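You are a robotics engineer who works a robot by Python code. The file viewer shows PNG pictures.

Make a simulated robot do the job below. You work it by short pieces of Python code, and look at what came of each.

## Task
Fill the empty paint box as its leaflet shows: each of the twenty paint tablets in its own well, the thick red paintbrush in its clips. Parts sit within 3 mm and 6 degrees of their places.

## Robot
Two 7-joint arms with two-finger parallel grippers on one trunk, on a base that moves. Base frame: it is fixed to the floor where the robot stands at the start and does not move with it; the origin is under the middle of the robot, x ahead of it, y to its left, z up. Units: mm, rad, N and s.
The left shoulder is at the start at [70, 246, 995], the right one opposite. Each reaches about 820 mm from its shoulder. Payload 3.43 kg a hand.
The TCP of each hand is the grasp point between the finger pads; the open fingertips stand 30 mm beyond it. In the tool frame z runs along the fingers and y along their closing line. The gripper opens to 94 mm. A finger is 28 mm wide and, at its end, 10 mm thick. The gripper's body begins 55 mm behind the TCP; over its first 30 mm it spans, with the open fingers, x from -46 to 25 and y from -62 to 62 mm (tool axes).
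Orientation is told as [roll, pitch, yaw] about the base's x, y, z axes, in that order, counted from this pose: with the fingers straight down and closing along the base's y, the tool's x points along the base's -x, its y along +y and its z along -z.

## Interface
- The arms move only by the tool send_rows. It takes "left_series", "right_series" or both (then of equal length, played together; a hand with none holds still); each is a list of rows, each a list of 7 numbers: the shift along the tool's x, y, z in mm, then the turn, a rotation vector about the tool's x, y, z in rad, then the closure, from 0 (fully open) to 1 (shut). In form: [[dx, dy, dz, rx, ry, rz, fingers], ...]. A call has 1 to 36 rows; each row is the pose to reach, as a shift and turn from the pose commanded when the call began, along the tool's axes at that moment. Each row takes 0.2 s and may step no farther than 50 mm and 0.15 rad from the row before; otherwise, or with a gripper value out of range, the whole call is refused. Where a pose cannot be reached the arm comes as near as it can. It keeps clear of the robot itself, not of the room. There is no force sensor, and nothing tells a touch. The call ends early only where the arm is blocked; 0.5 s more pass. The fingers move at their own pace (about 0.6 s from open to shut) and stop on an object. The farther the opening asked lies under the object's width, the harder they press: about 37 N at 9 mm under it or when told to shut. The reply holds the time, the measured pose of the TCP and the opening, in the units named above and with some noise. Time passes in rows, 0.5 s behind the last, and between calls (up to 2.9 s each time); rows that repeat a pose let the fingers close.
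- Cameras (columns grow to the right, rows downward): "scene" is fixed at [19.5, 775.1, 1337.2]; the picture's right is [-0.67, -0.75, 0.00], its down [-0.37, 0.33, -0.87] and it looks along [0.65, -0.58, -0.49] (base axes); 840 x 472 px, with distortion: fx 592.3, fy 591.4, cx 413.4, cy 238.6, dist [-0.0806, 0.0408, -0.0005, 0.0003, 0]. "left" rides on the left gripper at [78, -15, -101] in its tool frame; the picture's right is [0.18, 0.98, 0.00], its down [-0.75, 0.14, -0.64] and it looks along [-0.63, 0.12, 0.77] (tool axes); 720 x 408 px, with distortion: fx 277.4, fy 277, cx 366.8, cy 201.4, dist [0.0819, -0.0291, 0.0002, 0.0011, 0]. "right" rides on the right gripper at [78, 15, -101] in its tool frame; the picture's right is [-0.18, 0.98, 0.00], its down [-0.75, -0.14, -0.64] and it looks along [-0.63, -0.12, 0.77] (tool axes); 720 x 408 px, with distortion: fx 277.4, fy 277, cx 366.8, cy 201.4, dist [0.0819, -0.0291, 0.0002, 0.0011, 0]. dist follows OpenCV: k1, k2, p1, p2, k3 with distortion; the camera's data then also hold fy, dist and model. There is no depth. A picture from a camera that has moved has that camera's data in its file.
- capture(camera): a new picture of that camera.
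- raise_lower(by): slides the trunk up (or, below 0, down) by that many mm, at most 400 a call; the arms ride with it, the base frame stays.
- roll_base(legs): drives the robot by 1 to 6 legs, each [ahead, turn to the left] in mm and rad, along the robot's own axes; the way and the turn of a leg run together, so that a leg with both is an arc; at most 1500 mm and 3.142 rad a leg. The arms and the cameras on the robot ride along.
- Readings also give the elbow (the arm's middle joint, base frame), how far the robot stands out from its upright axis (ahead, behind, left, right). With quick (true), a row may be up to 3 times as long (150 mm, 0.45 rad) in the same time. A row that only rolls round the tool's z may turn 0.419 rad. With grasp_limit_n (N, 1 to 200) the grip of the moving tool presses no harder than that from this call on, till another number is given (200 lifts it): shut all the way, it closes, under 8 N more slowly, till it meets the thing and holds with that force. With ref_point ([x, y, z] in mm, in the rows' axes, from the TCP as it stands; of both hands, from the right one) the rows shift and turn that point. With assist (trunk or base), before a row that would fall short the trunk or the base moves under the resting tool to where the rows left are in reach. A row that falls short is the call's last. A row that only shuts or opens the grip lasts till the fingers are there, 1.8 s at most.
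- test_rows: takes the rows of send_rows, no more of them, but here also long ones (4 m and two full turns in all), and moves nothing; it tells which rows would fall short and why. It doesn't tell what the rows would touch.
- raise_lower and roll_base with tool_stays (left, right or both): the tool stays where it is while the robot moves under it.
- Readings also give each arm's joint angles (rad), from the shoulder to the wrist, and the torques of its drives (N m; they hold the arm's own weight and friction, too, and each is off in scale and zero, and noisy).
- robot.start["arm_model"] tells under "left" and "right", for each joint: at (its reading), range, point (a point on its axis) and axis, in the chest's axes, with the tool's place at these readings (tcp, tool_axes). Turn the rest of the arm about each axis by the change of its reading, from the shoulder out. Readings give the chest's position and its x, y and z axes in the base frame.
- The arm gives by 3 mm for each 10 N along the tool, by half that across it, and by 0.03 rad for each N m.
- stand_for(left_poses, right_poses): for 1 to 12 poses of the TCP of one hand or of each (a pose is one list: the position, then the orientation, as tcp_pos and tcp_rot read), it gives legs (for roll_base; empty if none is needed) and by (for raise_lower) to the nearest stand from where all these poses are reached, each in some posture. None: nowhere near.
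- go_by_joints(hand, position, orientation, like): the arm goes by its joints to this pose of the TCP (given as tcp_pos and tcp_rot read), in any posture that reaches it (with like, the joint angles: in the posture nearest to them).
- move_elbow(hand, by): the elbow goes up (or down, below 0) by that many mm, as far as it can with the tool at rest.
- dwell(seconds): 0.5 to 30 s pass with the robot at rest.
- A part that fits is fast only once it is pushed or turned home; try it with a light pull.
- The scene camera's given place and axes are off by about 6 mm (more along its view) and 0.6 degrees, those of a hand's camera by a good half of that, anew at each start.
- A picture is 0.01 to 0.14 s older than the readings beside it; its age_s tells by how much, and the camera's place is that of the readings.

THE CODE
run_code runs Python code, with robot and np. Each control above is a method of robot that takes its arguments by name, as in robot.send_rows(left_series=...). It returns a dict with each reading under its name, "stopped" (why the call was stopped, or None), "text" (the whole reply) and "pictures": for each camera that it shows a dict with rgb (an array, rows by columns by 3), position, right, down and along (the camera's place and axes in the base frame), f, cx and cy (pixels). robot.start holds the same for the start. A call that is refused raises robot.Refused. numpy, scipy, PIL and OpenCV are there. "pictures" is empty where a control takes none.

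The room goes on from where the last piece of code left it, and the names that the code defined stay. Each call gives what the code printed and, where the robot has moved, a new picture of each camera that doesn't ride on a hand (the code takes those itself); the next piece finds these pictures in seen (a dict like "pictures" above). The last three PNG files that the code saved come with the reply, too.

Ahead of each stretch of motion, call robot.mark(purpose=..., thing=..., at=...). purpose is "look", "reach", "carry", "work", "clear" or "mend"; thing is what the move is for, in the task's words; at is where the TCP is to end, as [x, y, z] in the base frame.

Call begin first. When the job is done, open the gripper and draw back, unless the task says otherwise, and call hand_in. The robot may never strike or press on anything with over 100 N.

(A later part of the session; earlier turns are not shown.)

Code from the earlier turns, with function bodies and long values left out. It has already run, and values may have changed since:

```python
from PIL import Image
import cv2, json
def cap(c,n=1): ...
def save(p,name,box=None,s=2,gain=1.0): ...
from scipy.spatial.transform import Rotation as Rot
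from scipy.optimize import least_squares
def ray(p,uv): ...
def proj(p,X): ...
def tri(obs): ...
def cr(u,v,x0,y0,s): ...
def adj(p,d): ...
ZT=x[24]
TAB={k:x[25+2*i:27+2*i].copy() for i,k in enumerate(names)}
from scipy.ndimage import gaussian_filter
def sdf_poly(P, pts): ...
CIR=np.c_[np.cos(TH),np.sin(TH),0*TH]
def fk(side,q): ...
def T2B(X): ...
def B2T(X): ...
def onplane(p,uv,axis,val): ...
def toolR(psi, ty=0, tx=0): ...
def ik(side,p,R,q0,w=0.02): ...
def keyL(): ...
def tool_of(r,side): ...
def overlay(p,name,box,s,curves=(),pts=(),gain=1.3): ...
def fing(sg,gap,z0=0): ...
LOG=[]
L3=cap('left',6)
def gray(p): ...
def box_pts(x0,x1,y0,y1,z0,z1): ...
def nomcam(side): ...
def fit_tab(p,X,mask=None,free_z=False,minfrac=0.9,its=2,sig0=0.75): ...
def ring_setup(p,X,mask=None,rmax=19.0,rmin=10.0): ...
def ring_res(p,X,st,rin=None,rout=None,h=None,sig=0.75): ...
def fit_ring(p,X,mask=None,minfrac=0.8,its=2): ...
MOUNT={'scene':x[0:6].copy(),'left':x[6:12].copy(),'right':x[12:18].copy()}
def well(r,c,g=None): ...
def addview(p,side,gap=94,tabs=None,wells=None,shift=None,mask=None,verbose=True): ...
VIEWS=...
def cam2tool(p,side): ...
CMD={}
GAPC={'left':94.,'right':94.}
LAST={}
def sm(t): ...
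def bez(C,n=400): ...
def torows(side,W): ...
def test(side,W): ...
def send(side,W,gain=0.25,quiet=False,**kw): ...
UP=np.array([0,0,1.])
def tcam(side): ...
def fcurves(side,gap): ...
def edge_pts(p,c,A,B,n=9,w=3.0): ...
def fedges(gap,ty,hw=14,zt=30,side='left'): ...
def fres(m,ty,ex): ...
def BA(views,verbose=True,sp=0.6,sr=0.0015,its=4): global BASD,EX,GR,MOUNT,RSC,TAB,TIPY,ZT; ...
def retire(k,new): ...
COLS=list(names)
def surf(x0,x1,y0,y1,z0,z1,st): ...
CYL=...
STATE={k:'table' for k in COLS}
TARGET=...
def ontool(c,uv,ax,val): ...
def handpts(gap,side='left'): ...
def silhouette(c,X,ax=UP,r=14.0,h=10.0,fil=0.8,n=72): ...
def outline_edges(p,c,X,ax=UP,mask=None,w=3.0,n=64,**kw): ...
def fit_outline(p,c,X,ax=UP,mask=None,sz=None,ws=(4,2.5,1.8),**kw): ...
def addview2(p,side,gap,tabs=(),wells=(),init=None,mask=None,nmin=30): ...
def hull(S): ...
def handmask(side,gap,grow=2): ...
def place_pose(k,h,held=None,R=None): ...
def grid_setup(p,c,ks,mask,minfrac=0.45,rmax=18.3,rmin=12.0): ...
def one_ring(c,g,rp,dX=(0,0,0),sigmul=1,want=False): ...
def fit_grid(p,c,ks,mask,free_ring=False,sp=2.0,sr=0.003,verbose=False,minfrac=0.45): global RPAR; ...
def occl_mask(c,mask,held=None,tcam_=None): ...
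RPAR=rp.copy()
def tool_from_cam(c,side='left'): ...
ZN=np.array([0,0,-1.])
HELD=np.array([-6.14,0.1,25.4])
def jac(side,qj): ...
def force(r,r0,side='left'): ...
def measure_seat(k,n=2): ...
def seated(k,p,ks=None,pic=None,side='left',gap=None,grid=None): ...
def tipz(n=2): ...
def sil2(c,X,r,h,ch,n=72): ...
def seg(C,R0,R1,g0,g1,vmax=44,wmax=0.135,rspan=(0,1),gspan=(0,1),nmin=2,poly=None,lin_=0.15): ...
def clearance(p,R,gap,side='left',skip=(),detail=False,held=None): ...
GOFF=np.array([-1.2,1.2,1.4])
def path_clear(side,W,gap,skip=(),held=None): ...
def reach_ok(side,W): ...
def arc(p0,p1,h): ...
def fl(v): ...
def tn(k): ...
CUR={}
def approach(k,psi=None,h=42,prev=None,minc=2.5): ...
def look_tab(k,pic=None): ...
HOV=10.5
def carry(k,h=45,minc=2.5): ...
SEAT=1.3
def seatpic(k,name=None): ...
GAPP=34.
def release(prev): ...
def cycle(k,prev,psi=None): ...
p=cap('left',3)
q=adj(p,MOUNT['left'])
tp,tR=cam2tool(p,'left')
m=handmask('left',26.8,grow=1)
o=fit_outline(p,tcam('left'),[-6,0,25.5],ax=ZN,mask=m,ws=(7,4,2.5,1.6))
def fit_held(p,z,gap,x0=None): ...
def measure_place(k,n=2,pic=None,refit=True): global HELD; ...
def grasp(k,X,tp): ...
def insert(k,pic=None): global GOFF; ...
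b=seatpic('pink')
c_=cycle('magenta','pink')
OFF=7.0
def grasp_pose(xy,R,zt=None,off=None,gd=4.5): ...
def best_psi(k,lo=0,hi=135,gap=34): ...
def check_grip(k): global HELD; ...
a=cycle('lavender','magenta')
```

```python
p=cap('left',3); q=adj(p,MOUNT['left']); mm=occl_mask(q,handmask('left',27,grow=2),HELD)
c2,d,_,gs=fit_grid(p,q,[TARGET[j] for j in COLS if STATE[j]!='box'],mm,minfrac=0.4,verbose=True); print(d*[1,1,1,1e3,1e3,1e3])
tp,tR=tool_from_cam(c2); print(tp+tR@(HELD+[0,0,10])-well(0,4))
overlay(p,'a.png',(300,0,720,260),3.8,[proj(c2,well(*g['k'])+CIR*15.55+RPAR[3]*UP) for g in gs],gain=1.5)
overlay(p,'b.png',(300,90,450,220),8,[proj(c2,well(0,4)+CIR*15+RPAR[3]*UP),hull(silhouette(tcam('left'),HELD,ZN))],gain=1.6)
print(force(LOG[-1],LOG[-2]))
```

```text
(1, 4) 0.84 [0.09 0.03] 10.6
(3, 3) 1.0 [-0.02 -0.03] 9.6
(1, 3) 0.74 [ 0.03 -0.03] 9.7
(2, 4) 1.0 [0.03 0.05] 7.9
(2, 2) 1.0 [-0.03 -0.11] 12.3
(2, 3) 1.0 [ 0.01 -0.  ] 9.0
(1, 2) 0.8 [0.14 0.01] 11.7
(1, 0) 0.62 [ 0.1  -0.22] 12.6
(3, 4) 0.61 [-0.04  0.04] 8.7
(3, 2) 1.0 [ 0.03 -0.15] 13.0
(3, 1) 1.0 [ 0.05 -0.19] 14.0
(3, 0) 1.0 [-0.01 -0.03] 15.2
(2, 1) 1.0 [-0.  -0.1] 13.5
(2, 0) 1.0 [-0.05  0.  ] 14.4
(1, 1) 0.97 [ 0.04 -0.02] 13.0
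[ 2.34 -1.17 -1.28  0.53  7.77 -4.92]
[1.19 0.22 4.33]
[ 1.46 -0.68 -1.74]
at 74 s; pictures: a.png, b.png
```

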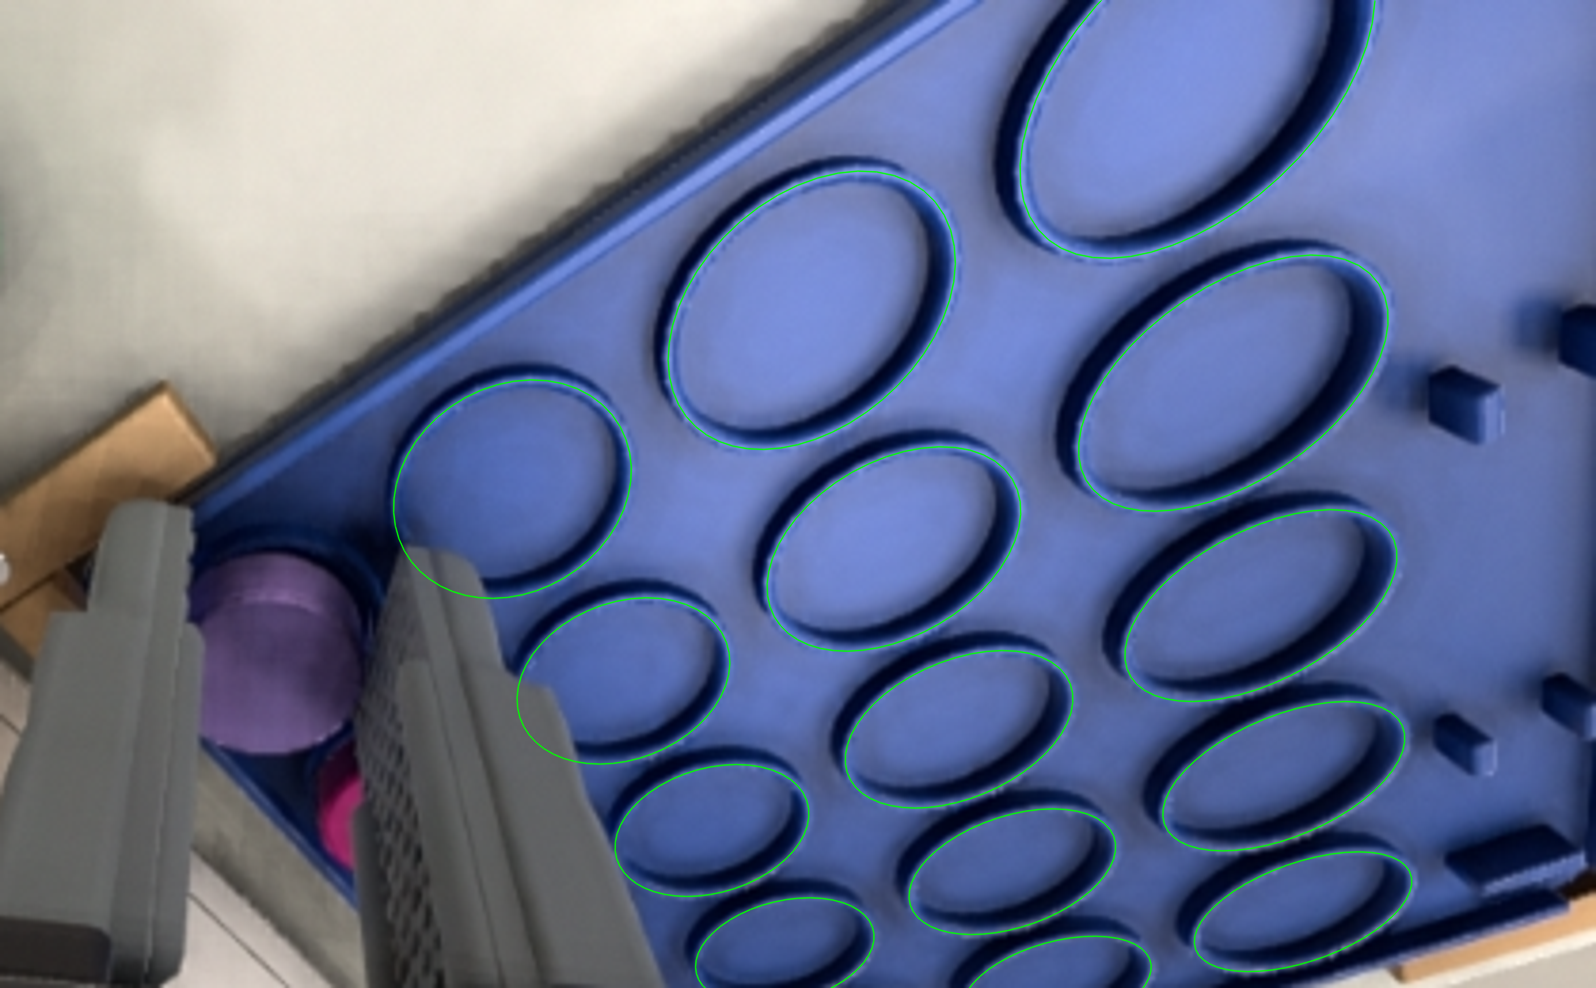

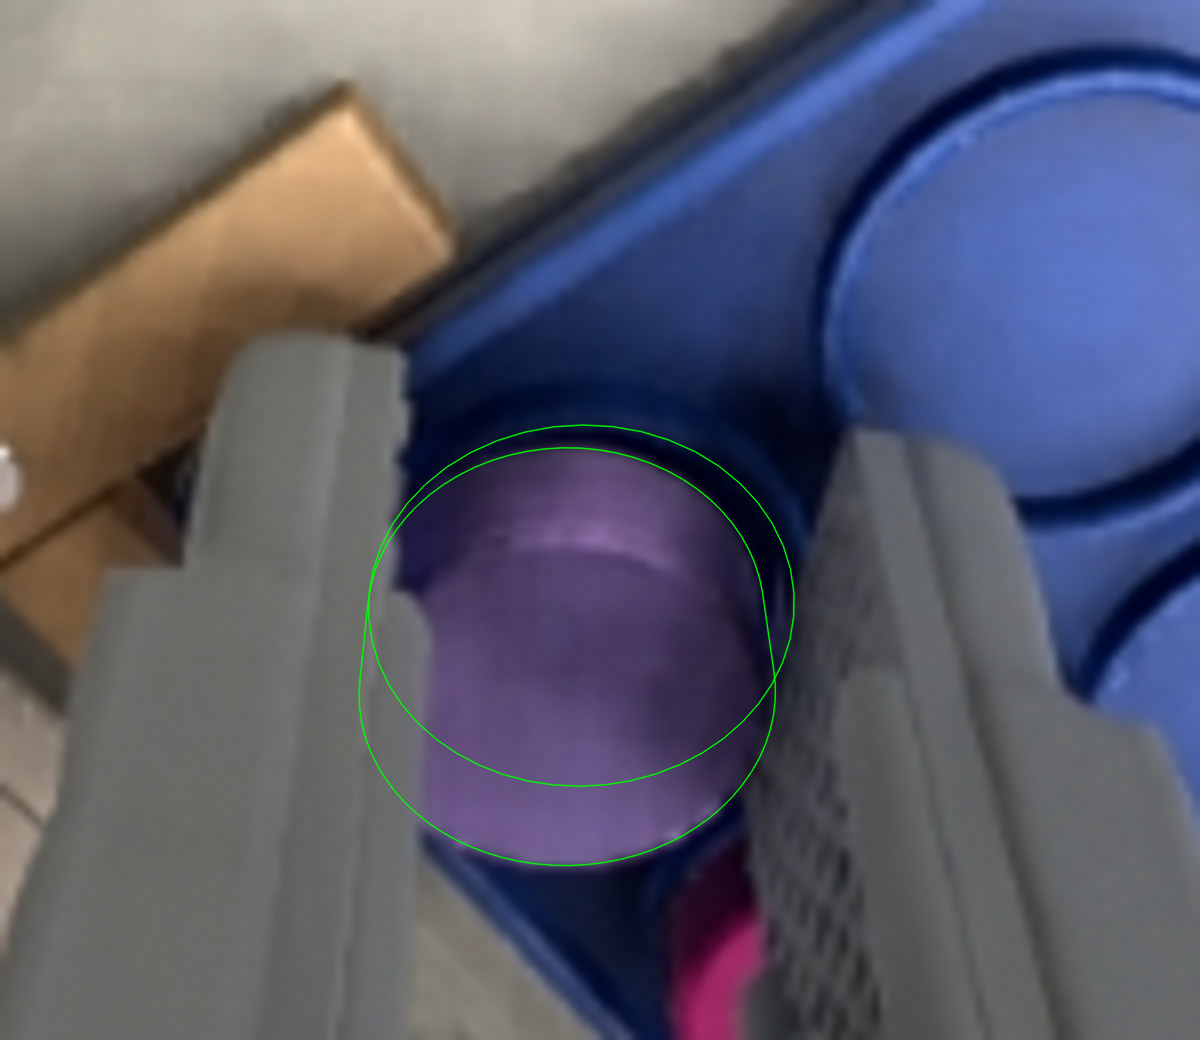

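```python
def descend_rows(k,lat,ez,w=0.4):
    p0,R0_=CMD['left']; dzc=p0[2]-(place_pose(k,SEAT)-GOFF)[2]; dz=(1-w)*dzc+w*(ez-SEAT)
    return [(p0+lat-0.2*dz*UP,R0_,19),(p0+lat-0.6*dz*UP,R0_,19),(p0+lat-(dz+0.3)*UP,R0_,19),(p0+lat-(dz+2.6)*UP,R0_,19),(p0+lat-(dz+2.6)*UP,R0_,19),(p0+lat-(dz+0.6)*UP,R0_,19)]
def insert(k,pic=None):
    global GOFF
    h0=HELD.copy(); e,p,c2=measure_place(k,pic=pic); CUR['hpic']=p
    assert np.linalg.norm(HELD-h0)<1.5 and np.linalg.norm(e[:2])<5 and 6.5<e[2]<14.5, 'odd hover'
    GOFF=0.75*GOFF+0.25*(tool_from_cam(c2)[0]-cam2tool(p,'left')[0])
    p0,R0_=CMD['left']; lat=-0.6*(e-[0,-0.2,0])*[1,1,0]
    if np.linalg.norm(e[:2])>3.2:
        send('left',[(p0+lat-1.2*UP,R0_,19),(p0+lat-2.5*UP,R0_,19)],gain=0)
        e,p,c2=measure_place(k); assert np.linalg.norm(e[:2])<2.5
        lat=-0.6*(e-[0,-0.2,0])*[1,1,0]
    send('left',descend_rows(k,lat,e[2]),gain=0); e,p,c2=measure_seat(k); CUR['spic']=(p,c2)
    assert e[2]<SEAT+1.3 and np.linalg.norm(e[:2])<1.8, 'not seated'
print(GOFF)
W=descend_rows('lavender',np.array([-0.9,-0.3,0]),4.33); send('left',[W[0]]+W[2:],gain=0)
e,p,c2=measure_seat('lavender'); CUR['spic']=(p,c2); seatpic('lavender','a.png')
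for psi in range(-20,140,10):
    R=toolR(psi); print(psi,clearance(grasp_pose(TAB['yellow'],R),R,34,skip=['yellow'],detail=True))
```

```text
[-0.9   0.28  0.87]
t=75.2 n=5 T=[653.61 224.15 820.3 ] dp=[-0.41  1.47  0.05] dr=[ 1.47 -0.86 -0.36] gap=26.9 q=[ 2.13  1.21  0.39  1.91  1.26  1.06 -1.78] elb=[ 458.  402. 1220.] chz=1181.3
  seat err [0.12 0.3  0.89] camfix [-2.21  0.43 -0.15]
-20 [('teal', 4.2), ('black', 4.5), ('lblue', 26.5)]
-10 [('teal', 3.4), ('black', 7.8), ('lblue', 27.5)]
0 [('teal', 4.2), ('black', 11.6), ('lblue', 24.3)]
10 [('teal', 4.0), ('black', 14.9), ('lblue', 21.3)]
20 [('teal', 2.3), ('black', 10.7), ('lblue', 17.4)]
30 [('teal', -0.7), ('black', 7.0), ('lblue', 12.8)]
40 [('teal', -2.8), ('black', 3.6), ('lblue', 8.6)]
50 [('teal', -1.1), ('black', -0.8), ('lblue', 5.4)]
60 [('black', -3.3), ('teal', 3.3), ('lblue', 3.9)]
70 [('black', -1.8), ('lblue', 4.5), ('teal', 7.0)]
80 [('black', 1.4), ('lblue', 4.7), ('teal', 10.4)]
90 [('black', 3.3), ('lblue', 3.5), ('teal', 14.6)]
100 [('lblue', 1.0), ('black', 3.8), ('teal', 12.8)]
110 [('lblue', -2.0), ('black', 3.0), ('teal', 8.9)]
120 [('lblue', -1.7), ('black', 3.4), ('teal', 5.7)]
130 [('teal', 1.4), ('lblue', 2.0), ('black', 5.8)]
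at 75 s; pictures: scene, a.png
```

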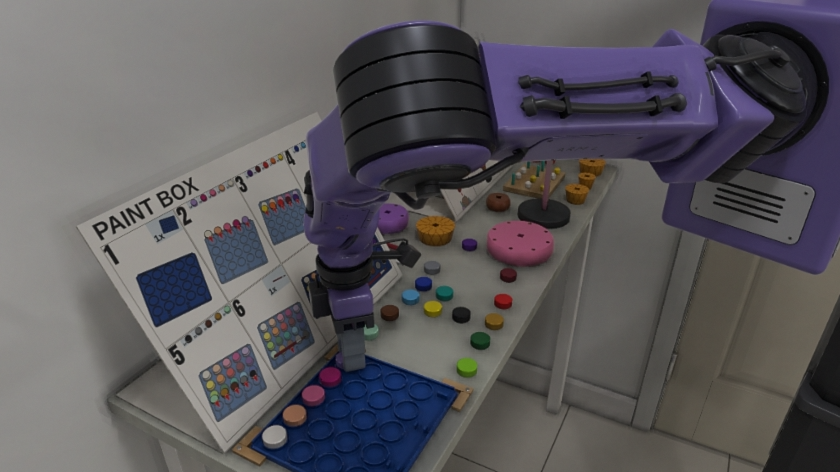

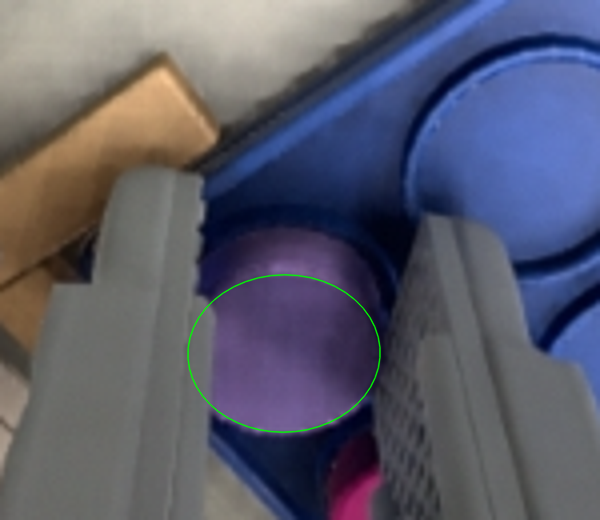

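```python
a=cycle('yellow','lavender',psi=5); Image.fromarray(a).save('a.png')
S12=cap('scene',6); R12=cap('right',6)
save(R12,'b.png',(250,120,350,210),12,1.3); save(S12,'c.png',(500,130,600,200),14,1.5)
```

```text
yellow: psi 5 approach clear ('magenta', 6.1, 1)
t=78.3 n=10 T=[602.93  66.07 829.3 ] dp=[ 0.26  1.53 -1.65] dr=[0.49 1.33 2.53] gap=33.8 q=[ 1.98  0.79  0.59  2.07  1.24  0.99 -1.9 ] elb=[ 535.  306. 1241.] chz=1181.4
  seen [1.67 0.39] dz 0.1 med 0.19 n 53 col [98. 86. 13.] track [ 0.33  0.88 -0.47]
t=80.1 n=5 T=[602.33  64.69 816.4 ] dp=[-0.91  0.03  0.36] dr=[ 1.33 -0.49  2.53] gap=26.6 q=[ 1.93  0.78  0.59  2.04  1.23  0.96 -1.88] elb=[ 539.  302. 1237.] chz=1181.4
  held [-7.15 -0.17 25.95] med 0.10 n 34
  carry clear ('white', 7.2, 12)
t=83.3 n=12 T=[617.54 375.91 830.5 ] dp=[1.84 1.15 0.59] dr=[ 1.39 -1.76  2.39] gap=26.6 q=[ 2.79  1.07 -0.55  1.87  1.78  0.7  -2.24] elb=[ 416.  406. 1290.] chz=1179.1
  hover: held [-7.15 -0.15 25.95] med 0.06 rings 5 camfix [-0.75  1.14  0.81] [-0.83  4.86 -5.42] | err [ 2.1   0.83 11.6 ]
t=84.8 n=6 T=[614.43 375.54 820.7 ] dp=[0.02 0.19 0.98] dr=[ 2.56 -3.25  2.03] gap=26.6 q=[ 2.73  1.06 -0.52  1.86  1.81  0.65 -2.23] elb=[ 425.  407. 1287.] chz=1178.8
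  seat err [-0.33 -0.17  1.82] camfix [-0.2   0.46  1.7 ]
at 85 s; pictures: scene, a.png, b.png, c.png
```

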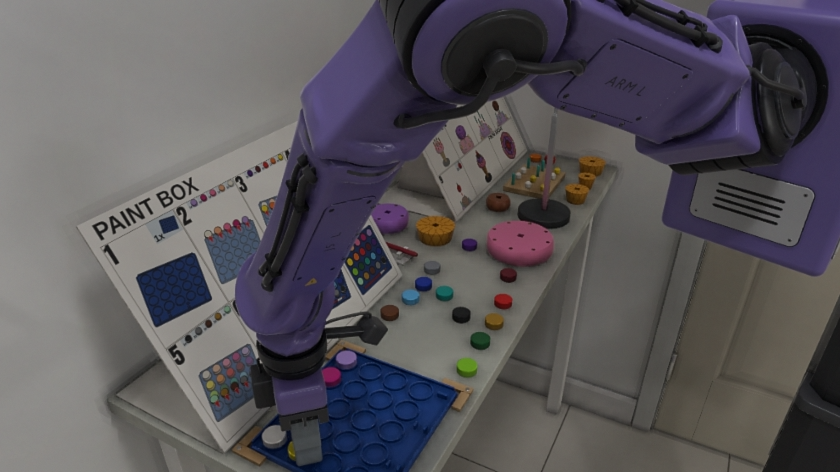

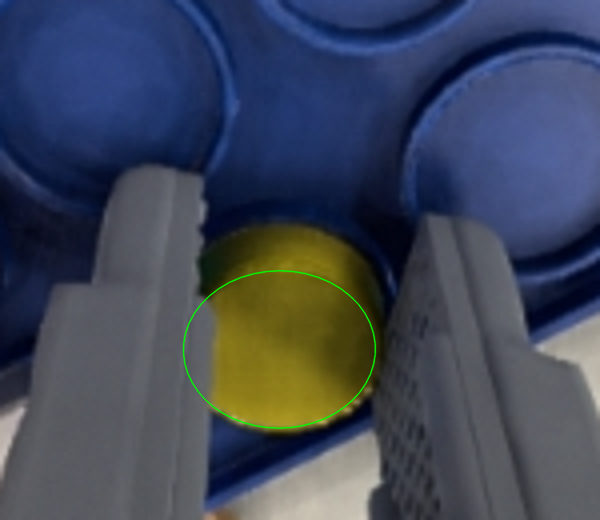

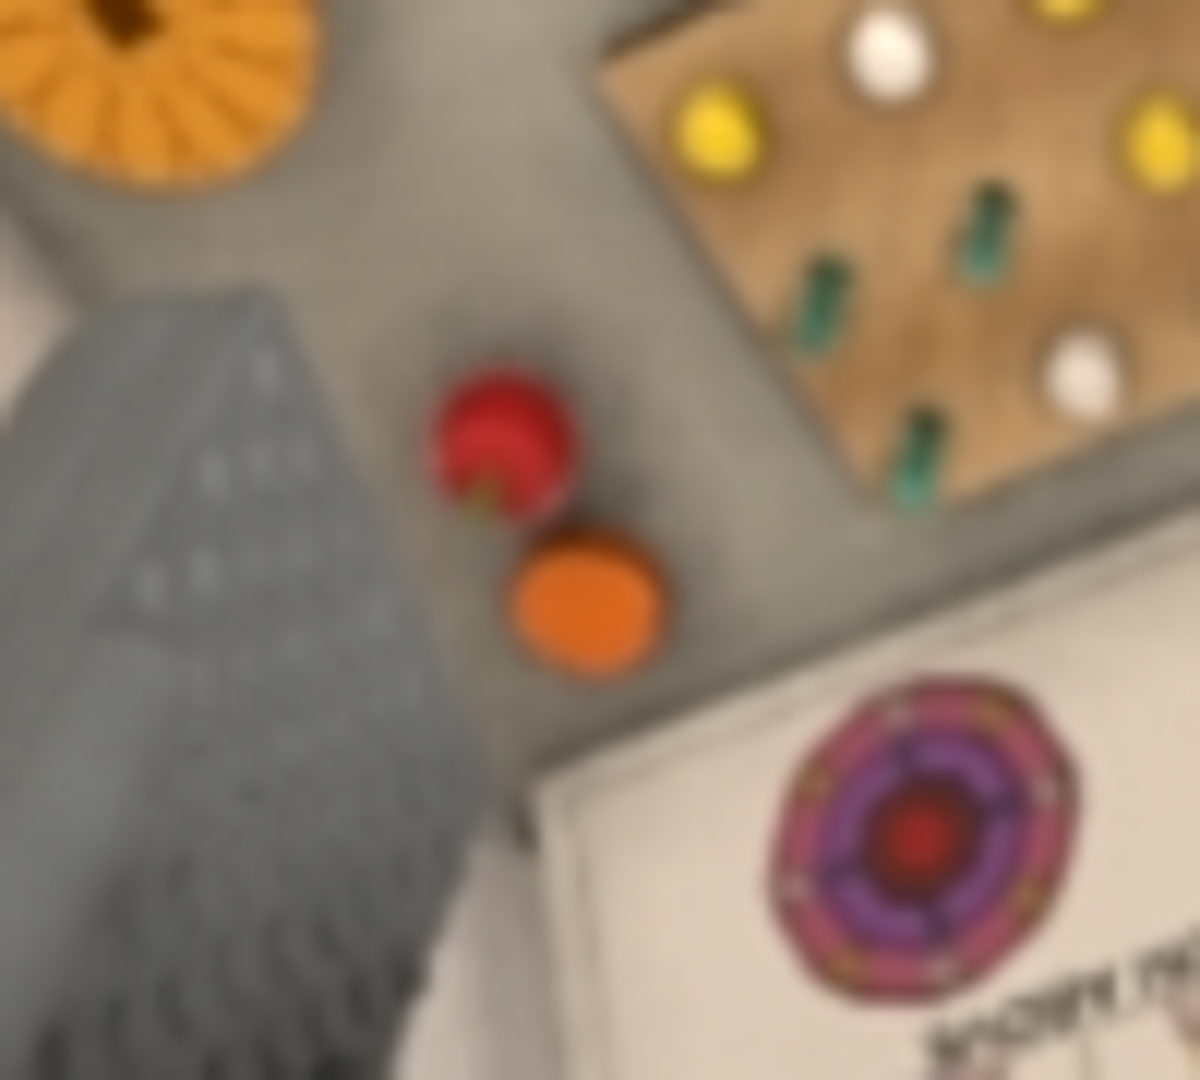

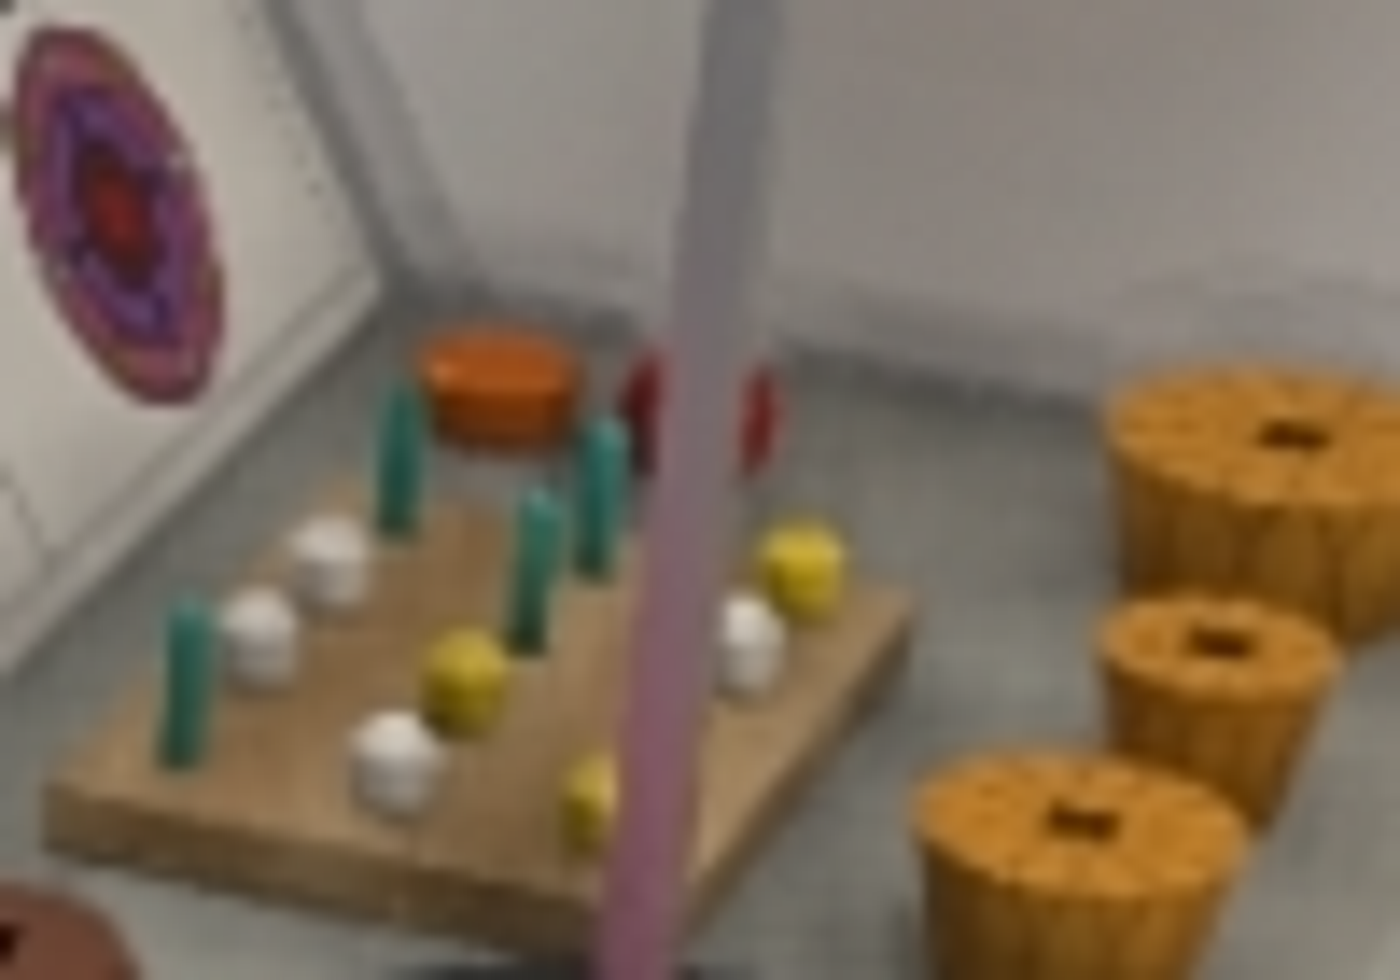

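```python
SCc=VIEWS[0]['cam']; Lc=VIEWS[5]['cam']; Rc_=adj(R12,MOUNT['right'])
def vline(obs):
    A=[];b=[]
    for c,uv in obs:
        d=B2T(ray(c,uv)[0])[:2]; d/=np.linalg.norm(d); n=np.array([-d[1],d[0]]); A.append(n); b.append(n@B2T(c['position'])[:2])
    return np.linalg.lstsq(np.array(A),np.array(b),rcond=None)[0]
print('room corner',vline([(SCc,(460,10)),(SCc,(460.5,40)),(Lc,cr(5,717,0,0,2)),(Lc,cr(115,592,0,0,2))]))
print('door frame edge',vline([(SCc,(672,330)),(SCc,(655,400)),(VIEWS[2]['cam'],cr(545,85,0,0,2)),(VIEWS[2]['cam'],cr(10,512,0,0,2))]), vline([(SCc,(652,350)),(SCc,(637,420)),(VIEWS[2]['cam'],cr(578,110,0,0,2)),(VIEWS[2]['cam'],cr(10,760,0,0,2))]))
ch=tri([(Rc_,cr(503,443,250,120,12)),(VIEWS[1]['cam'],cr(502,612,0,150,6)),(SCc,cr(703,415,500,130,14)),(Lc,cr(154,228,0,0,2))]); print('cherry',B2T(ch[0]),ch[1])
stk=tri([(Rc_,cr(478,515,250,120,12)),(VIEWS[1]['cam'],cr(443,672,0,150,6)),(Lc,cr(135,236,0,0,2))]); print('stalk',B2T(stk[0]),stk[1])
pg=tri([(Rc_,cr(912,495,250,120,12)),(SCc,cr(402,385,500,130,14))]); print('peg',B2T(pg[0]),pg[1])
lc=tri([(Rc_,cr(537,785,250,120,12)),(SCc,cr(382,283,500,130,14)),(VIEWS[1]['cam'],cr(555,738,0,150,6))]); print('leaflet corner',B2T(lc[0]),lc[1])
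print('orange',B2T([*TAB['orange'],ZT]),onplane(Rc_,cr(588,607,250,120,12),2,ZT+1))
save(L3,'a.png',(0,100,180,408),4,1.4); save(R12,'b.png',(150,20,380,260),5,1.4)
```

```text
room corner [ 893.53 -640.39]
door frame edge [ 252.97 -892.33] [ 290.9  -573.02]
cherry [ 622.86 -583.33  792.38] [array([0.1, 0.4]), array([-0.3,  0.2]), array([0.2, 0.1]), array([ 0.5, -0.2])]
stalk [ 622.2  -582.56  816.35] [array([-0. , -0.3]), array([-0.4, -0.1]), array([0.3, 0.5])]
peg [ 652.99 -509.32  818.18] [array([0.4, 0.6]), array([0.6, 0.3])]
leaflet corner [ 693.54 -627.35  786.59] [array([-0.2,  0.2]), array([0.6, 0.5]), array([0.7, 0.7])]
orange [ 661.76 -592.09  790.45] [[ 659.36 -589.96  791.45]]
at 85 s; pictures: a.png, b.png
```

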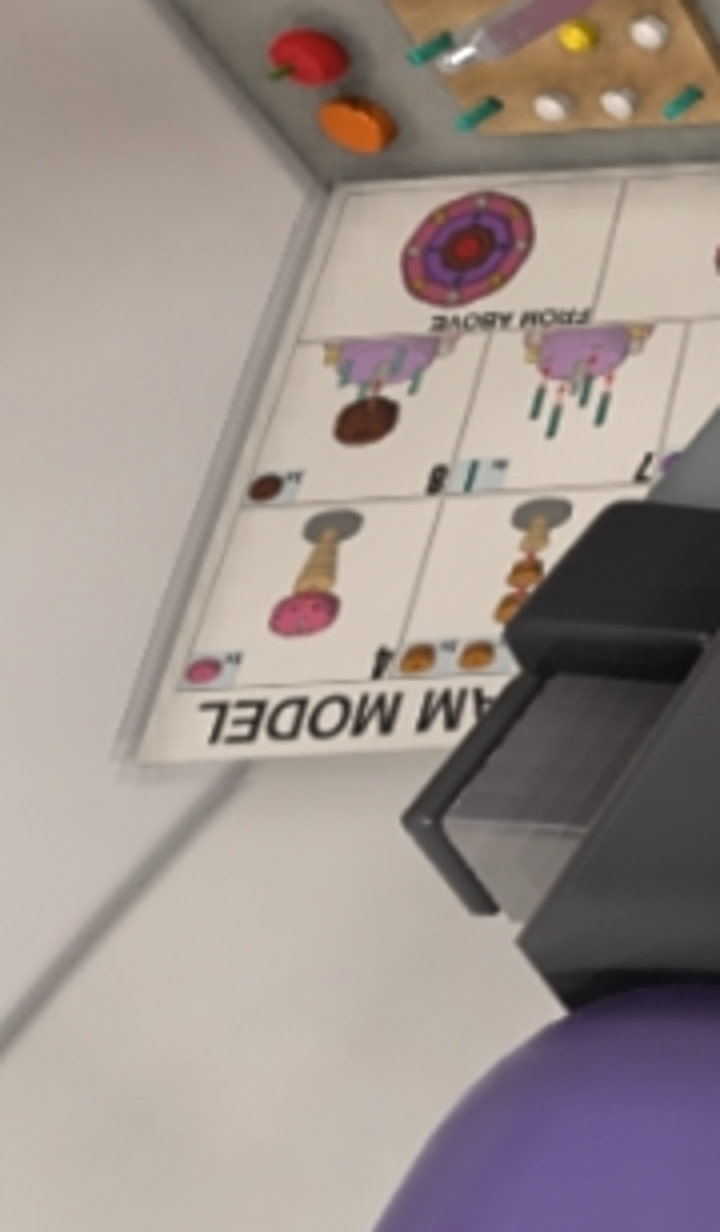

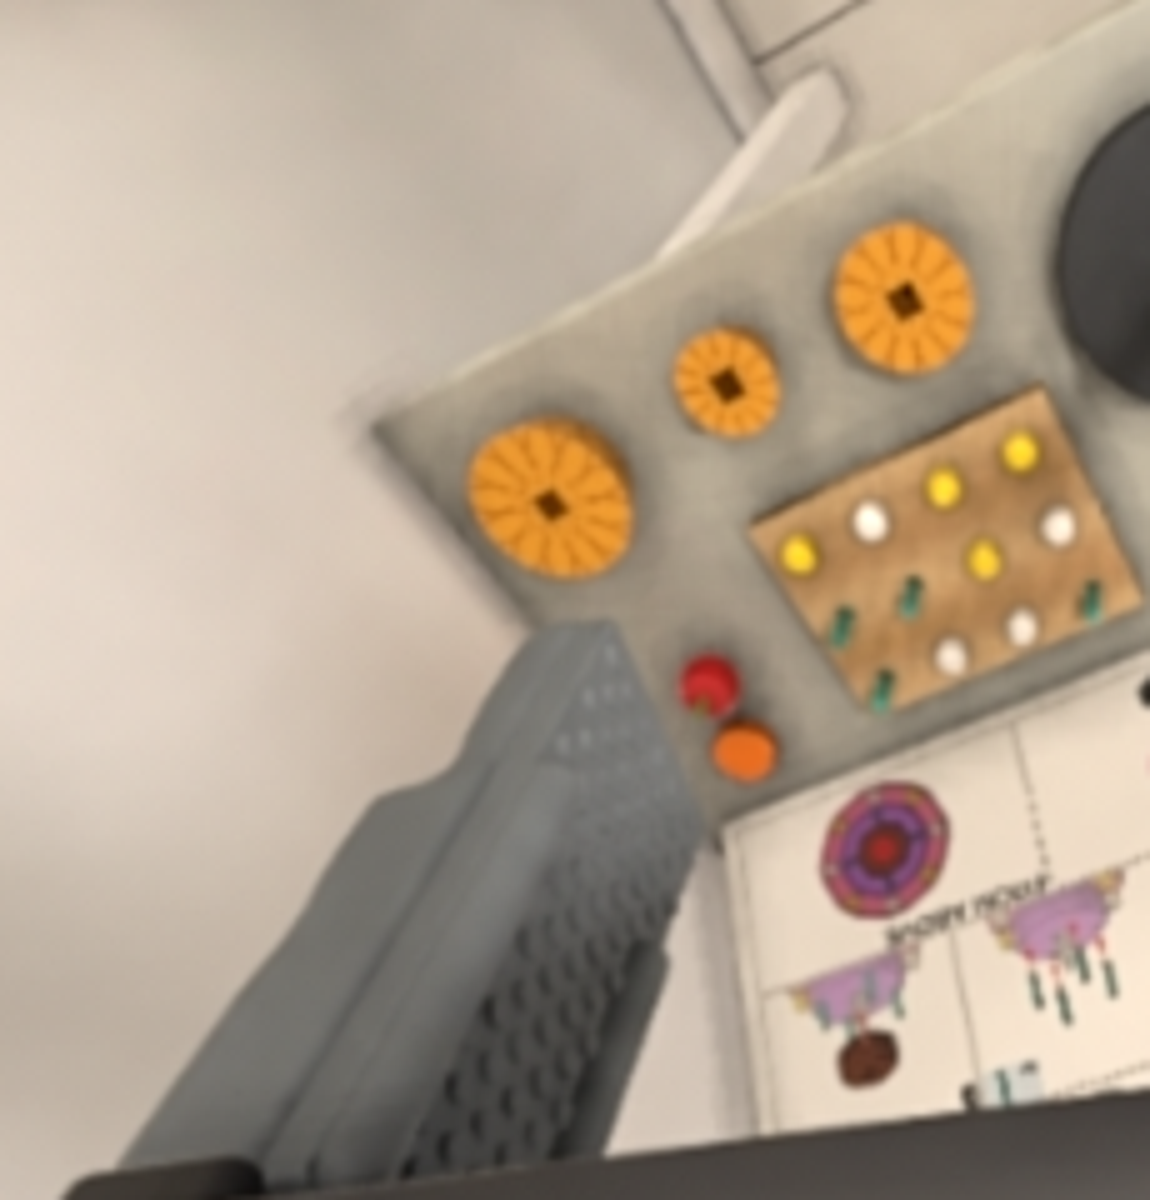

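```python
TAB['orange']=T2B([661.0,-591.3,0])[:2]
CYL['cherry']=(622.6,-583,13.5,804); CYL['cherrystalk']=(622.3,-582.6,3,818)
for k,(u,v) in {'peg1':(653,-509),'peg2':(619,-509),'peg3':(619,-474)}.items(): CYL[k]=(u,v,4,820)
def lean_pose(X,R,off,gz):
    # gz: height of the point midway between the tips' contact lines above the table
    return np.r_[X[:2],ZT-11+gz]-R@np.array([-off,0,30.])
res=[]
for psi in range(-60,1,10):
  for ty in(0,-6,-12,-16):
    for tx in(0,4,8,12):
      for off in(-5,-2,1,4):
        R=toolR(psi,ty,tx); tips=np.array([[a+off,b,0] for a in(-14,14) for b in(-26,-17,17,26)])@R.T
        gz=max(1.8-tips[:,2].min(),4.0); hi=gz+abs((R@[0,14,0])[2])
        if hi>8.2: continue
        p=lean_pose(TAB['orange'],R,off,gz)
        D=dict(clearance(p,R,34,'right',skip=['orange'],detail=True)); X=B2T(p+handpts(34,'right')@R.T); wall=X[:,1].min()+638
        oth=min(v for k_,v in D.items() if k_!='wall')
        res.append((min(wall*0.6,oth),psi,ty,tx,off,round(gz,1),round(hi,1),round(wall,1),D))
res.sort(key=lambda t:-t[0])
for t in res[:14]: print(t)
print([t for t in res if t[3]==0][:4]); print(B2T(toolR(0,0,10)[:,2]))
```

```text
(np.float64(5.1805162890097565), -40, -16, 4, -5, np.float64(6.0), np.float64(7.0), np.float64(8.6), {'cherry': 6.4, 'leaf2': 7.0, 'wall': 7.6})
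(4.3, -50, -12, 4, -5, np.float64(5.4), np.float64(6.4), np.float64(8.8), {'cherry': 4.3, 'leaf2': 5.0, 'wall': 7.8})
(np.float64(4.221464404226389), 0, 0, 8, -5, np.float64(5.4), np.float64(7.4), np.float64(7.0), {'wall': 6.0, 'leaf2': 14.3, 'cherry': 17.1})
(np.float64(4.221464404226389), 0, 0, 8, -2, np.float64(5.4), np.float64(7.4), np.float64(7.0), {'wall': 6.0, 'cherry': 14.2, 'leaf2': 16.9})
(np.float64(4.221464404226389), 0, 0, 8, 1, np.float64(5.4), np.float64(7.4), np.float64(7.0), {'wall': 6.0, 'cherry': 11.4, 'leaf2': 19.5})
(np.float64(4.221464404226389), 0, 0, 8, 4, np.float64(5.4), np.float64(7.4), np.float64(7.0), {'wall': 6.0, 'cherry': 8.6, 'cherrystalk': 19.2})
(np.float64(3.807345831366342), -40, -12, 4, -2, np.float64(6.1), np.float64(7.0), np.float64(6.3), {'cherry': 5.0, 'wall': 5.3, 'leaf2': 7.9})
(np.float64(3.672141533078866), -30, -16, 4, -2, np.float64(6.9), np.float64(7.8), np.float64(6.1), {'wall': 5.1, 'cherry': 6.5, 'leaf2': 10.9})
(3.6, -40, -16, 4, -2, np.float64(6.9), np.float64(7.8), np.float64(10.5), {'cherry': 3.6, 'leaf2': 8.9, 'wall': 9.5})
(3.1, -40, -16, 0, -2, np.float64(5.1), np.float64(5.1), np.float64(5.2), {'cherry': 3.1, 'wall': 4.2, 'leaf2': 9.3})
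(np.float64(2.807006006734332), -30, -16, 4, -5, np.float64(6.0), np.float64(7.0), np.float64(4.7), {'wall': 3.7, 'leaf2': 8.7, 'cherry': 9.1})
(2.8, -50, -16, 4, -5, np.float64(6.0), np.float64(7.0), np.float64(13.7), {'cherry': 2.8, 'leaf2': 6.1, 'cherrystalk': 9.8})
(np.float64(2.675611746612958), -40, -12, 4, -5, np.float64(5.4), np.float64(6.4), np.float64(4.5), {'wall': 3.5, 'leaf2': 5.9, 'cherry': 7.8})
(np.float64(2.619201847746467), -30, -12, 4, 1, np.float64(6.7), np.float64(7.6), np.float64(4.4), {'wall': 3.4, 'cherry': 5.0, 'leaf2': 12.0})
[(3.1, -40, -16, 0, -2, np.float64(5.1), np.float64(5.1), np.float64(5.2), {'cherry': 3.1, 'wall': 4.2, 'leaf2': 9.3}), (np.float64(2.600294330049951), -50, -12, 0, -5, 4.0, np.float64(4.0), np.float64(4.3), {'wall': 3.3, 'cherry': 3.9, 'leaf2': 5.4}), (2.3, -50, -16, 0, -5, np.float64(4.3), np.float64(4.3), np.float64(9.1), {'cherry': 2.3, 'leaf2': 6.4, 'wall': 8.1}), (np.float64(2.0334355653926424), -40, -16, 0, -5, np.float64(4.3), np.float64(4.3), np.float64(3.4), {'wall': 2.4, 'cherry': 5.8, 'leaf2': 7.3})]
[-0.   -0.17 -0.98]
at 85 s; pictures: none, as the robot has not moved
```

```python
print('body corners',ontool(tcam('left'),[cr(375,495,0,0,2),cr(1160,583,0,0,2)],0,25),ontool(tcam('left'),[cr(262,672,0,0,2),cr(1278,755,0,0,2)],0,25))
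print('board corners',onplane(Rc_,[cr(600,78,250,120,12),cr(880,515,250,120,12)],2,790))
RO=toolR(0,0,4); SO=12.5; GO=28+2*(SO+3.2)
def orange_pose(X): return lean_pose(X,RO,-1,6.0)+T2B([0,SO,0])
po=orange_pose(TAB['orange']); CYL['board1']=(650,-509,20,791); CYL['board2']=(665,-515,13,791)
print(B2T(po),GO,clearance(po,RO,GO,'right',skip=['orange'],detail=True))
r=LOG[-1]; a,Ra=tool_of(r,'right'); b,Rb=cam2tool(R12,'right')
CMD['right']=[np.mean([tool_of(r_,'right')[0] for r_ in LOG[2:] if abs(r_['chest axes'][2][0])<0.001],0),Rot.from_matrix([tool_of(r_,'right')[1] for r_ in LOG[2:] if abs(r_['chest axes'][2][0])<0.001]).mean().as_matrix()]; print(CMD['right'][0],a,b)
p0,R0_=CMD['right']; pm=po+T2B([-8,25,85])
W=seg([p0,p0+T2B([150,-20,-20]),pm+T2B([10,60,190]),pm+T2B([0,10,60]),pm],R0_,RO,94,GO,gspan=(0.2,0.8))
cpos=np.array(r['chest position']); cR=np.array(r['chest axes']).T; qj=np.array(r['right_joint angles'])
for p,R,g in W:
    qj,e=ik('right',cR.T@(p-cpos),cR.T@R,qj); pts=B2T(cpos+fk('right',qj)[2]@cR.T); S_,E_,W_=pts[1],pts[3],pts[5]
    ax=(W_-S_)/np.linalg.norm(W_-S_); C_=S_+ax*((E_-S_)@ax); rad=np.linalg.norm(E_-C_)
    print(B2T(p).round(),'elbow',E_.round(),'worst v',round(C_[1]-rad*np.sqrt(1-ax[1]**2)),qj,clearance(p,R,g,'right',detail=True)[:2])
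test('right',W)
```

```text
body corners [[ 25.   -46.05 -56.96]
 [ 25.    44.68 -56.64]] [[ 25.   -45.77 -74.94]
 [ 25.    44.93 -75.04]]
board corners [[ 570.4  -526.67  790.  ]
 [ 666.02 -528.78  790.  ]]
[ 662.   -576.71  815.38] 59.4 [('board1', 9.3), ('board2', 10.3), ('wall', 12.3)]
[ 555.51 -147.2  1233.5 ] [ 554.9 -146.9 1232.3] [ 556.1  -147.29 1233.19]
[ 482. -328. 1232.] elbow [ 184. -482. 1408.] worst v -551 [ 2.93  0.67  0.74  1.93 -0.04 -1.87  1.37] [('rod', 196.0), ('wall', 242.0)]
[ 499. -332. 1229.] elbow [ 198. -479. 1408.] worst v -547 [ 2.88  0.65  0.75  1.88 -0.06 -1.86  1.34] [('rod', 189.4), ('wall', 238.6)]
[ 521. -339. 1222.] elbow [ 216. -477. 1406.] worst v -543 [ 2.81  0.62  0.75  1.81 -0.1  -1.85  1.29] [('rod', 179.9), ('wall', 231.6)]
[ 547. -351. 1210.] elbow [ 237. -476. 1400.] worst v -539 [ 2.73  0.6   0.75  1.73 -0.15 -1.83  1.23] [('rod', 167.4), ('wall', 221.0)]
[ 573. -369. 1193.] elbow [ 257. -478. 1390.] worst v -537 [ 2.64  0.58  0.75  1.66 -0.21 -1.8   1.15] [('rod', 149.8), ('wall', 205.5)]
[ 596. -391. 1170.] elbow [ 275. -483. 1377.] worst v -537 [ 2.55  0.58  0.74  1.58 -0.27 -1.77  1.07] [('rod', 130.8), ('wall', 185.7)]
[ 615. -416. 1142.] elbow [ 290. -489. 1361.] worst v -539 [ 2.46  0.59  0.74  1.52 -0.35 -1.73  0.99] [('rod', 117.2), ('wall', 163.3)]
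[ 630. -442. 1111.] elbow [ 303. -496. 1343.] worst v -541 [ 2.37  0.6   0.73  1.46 -0.42 -1.68  0.9 ] [('rod', 114.4), ('wall', 139.8)]
[ 641. -467. 1078.] elbow [ 313. -503. 1324.] worst v -543 [ 2.29  0.62  0.73  1.4  -0.49 -1.62  0.81] [('wall', 116.7), ('rod', 124.0)]
[ 648. -490. 1044.] elbow [ 321. -508. 1306.] worst v -545 [ 2.2   0.63  0.72  1.35 -0.55 -1.56  0.72] [('wall', 95.6), ('rod', 140.4)]
[ 652. -510. 1010.] elbow [ 329. -513. 1288.] worst v -546 [ 2.12  0.64  0.72  1.3  -0.61 -1.5   0.64] [('wall', 76.4), ('leaf2', 122.2)]
[ 654. -526.  979.] elbow [ 335. -516. 1271.] worst v -546 [ 2.05  0.65  0.72  1.26 -0.65 -1.44  0.57] [('wall', 60.9), ('leaf2', 105.3)]
[ 655. -538.  950.] elbow [ 340. -518. 1256.] worst v -545 [ 1.98  0.65  0.72  1.22 -0.69 -1.39  0.51] [('wall', 49.6), ('leaf2', 91.2)]
[ 654. -546.  926.] elbow [ 344. -518. 1243.] worst v -544 [ 1.93  0.64  0.72  1.19 -0.71 -1.35  0.46] [('wall', 42.4), ('peg1', 74.0)]
[ 654. -550.  909.] elbow [ 347. -518. 1234.] worst v -542 [ 1.89  0.64  0.72  1.16 -0.73 -1.31  0.43] [('wall', 38.5), ('peg1', 56.8)]
[ 654. -552.  900.] elbow [ 349. -518. 1229.] worst v -541 [ 1.87  0.64  0.72  1.15 -0.74 -1.3   0.41] [('wall', 37.3), ('peg1', 47.7)]
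16 rows: every row is in reach
at 85 s; pictures: scene
```

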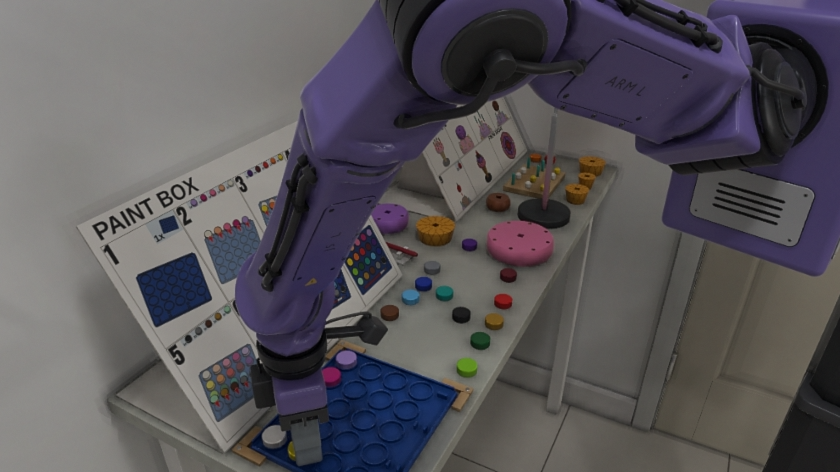

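```python
def send2(WL,WR,gain=0.15,**kw):
    n=max(len(WL),len(WR)); WL=WL+[WL[-1]]*(n-len(WL)); WR=WR+[WR[-1]]*(n-len(WR))
    r=robot.send_rows(left_series=torows('left',WL),right_series=torows('right',WR),**kw); LOG.append(r)
    for side,W in(('left',WL),('right',WR)):
        LAST[side]=r; p,R,g=W[-1]; a,Ra=tool_of(r,side); dp=a-p; dr=Rot.from_matrix(Ra@R.T).as_rotvec()
        CMD[side]=[p+gain*dp,Rot.from_rotvec(gain*dr).as_matrix()@R]; GAPC[side]=g
        print(f"{side} t={r['time_s']} n={n} T={B2T(a)} dp={dp} dr={dr*1e3} gap={r[side+'_finger_gap']} q={np.array(r[side+'_joint angles'])} elb={np.round(B2T(r[side+'_elbow']))}")
    if r['stopped']: print(r['text']); raise RuntimeError(r['stopped'])
    return r
WR=W
release('yellow')
p0,R0_=CMD['left']; WL=seg([p0,p0+35*UP],R0_,R0_,GAPP,GAPP,vmax=14)
robot.mark(purpose='reach',thing=tn('orange'),at=fl(po))
r=send2(WL,WR); print(r['stands out'])
R13=cap('right',6); S13=cap('scene',4)
save(R13,'a.png',None,2,1.3); save(S13,'b.png',(480,0,720,220),5,1.4)
```

```text
left t=89.0 n=16 T=[614.76 374.99 856.6 ] dp=[ 0.52 -0.21  1.88] dr=[-2.87 -0.69  0.04] gap=34.5 q=[ 2.79  0.93 -0.58  1.91  2.    0.64 -2.34] elb=[ 423.  387. 1320.]
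right t=89.0 n=16 T=[ 653.4  -551.86  898.5 ] dp=[-0.51 -0.35 -1.88] dr=[ 1.37  1.55 -1.21] gap=59.2 q=[ 1.81  0.68  0.83  1.15 -0.83 -1.35  0.45] elb=[ 342. -523. 1220.]
[669.0, 272.0, 582.0, 488.0]
at 89 s; pictures: scene, a.png, b.png
```

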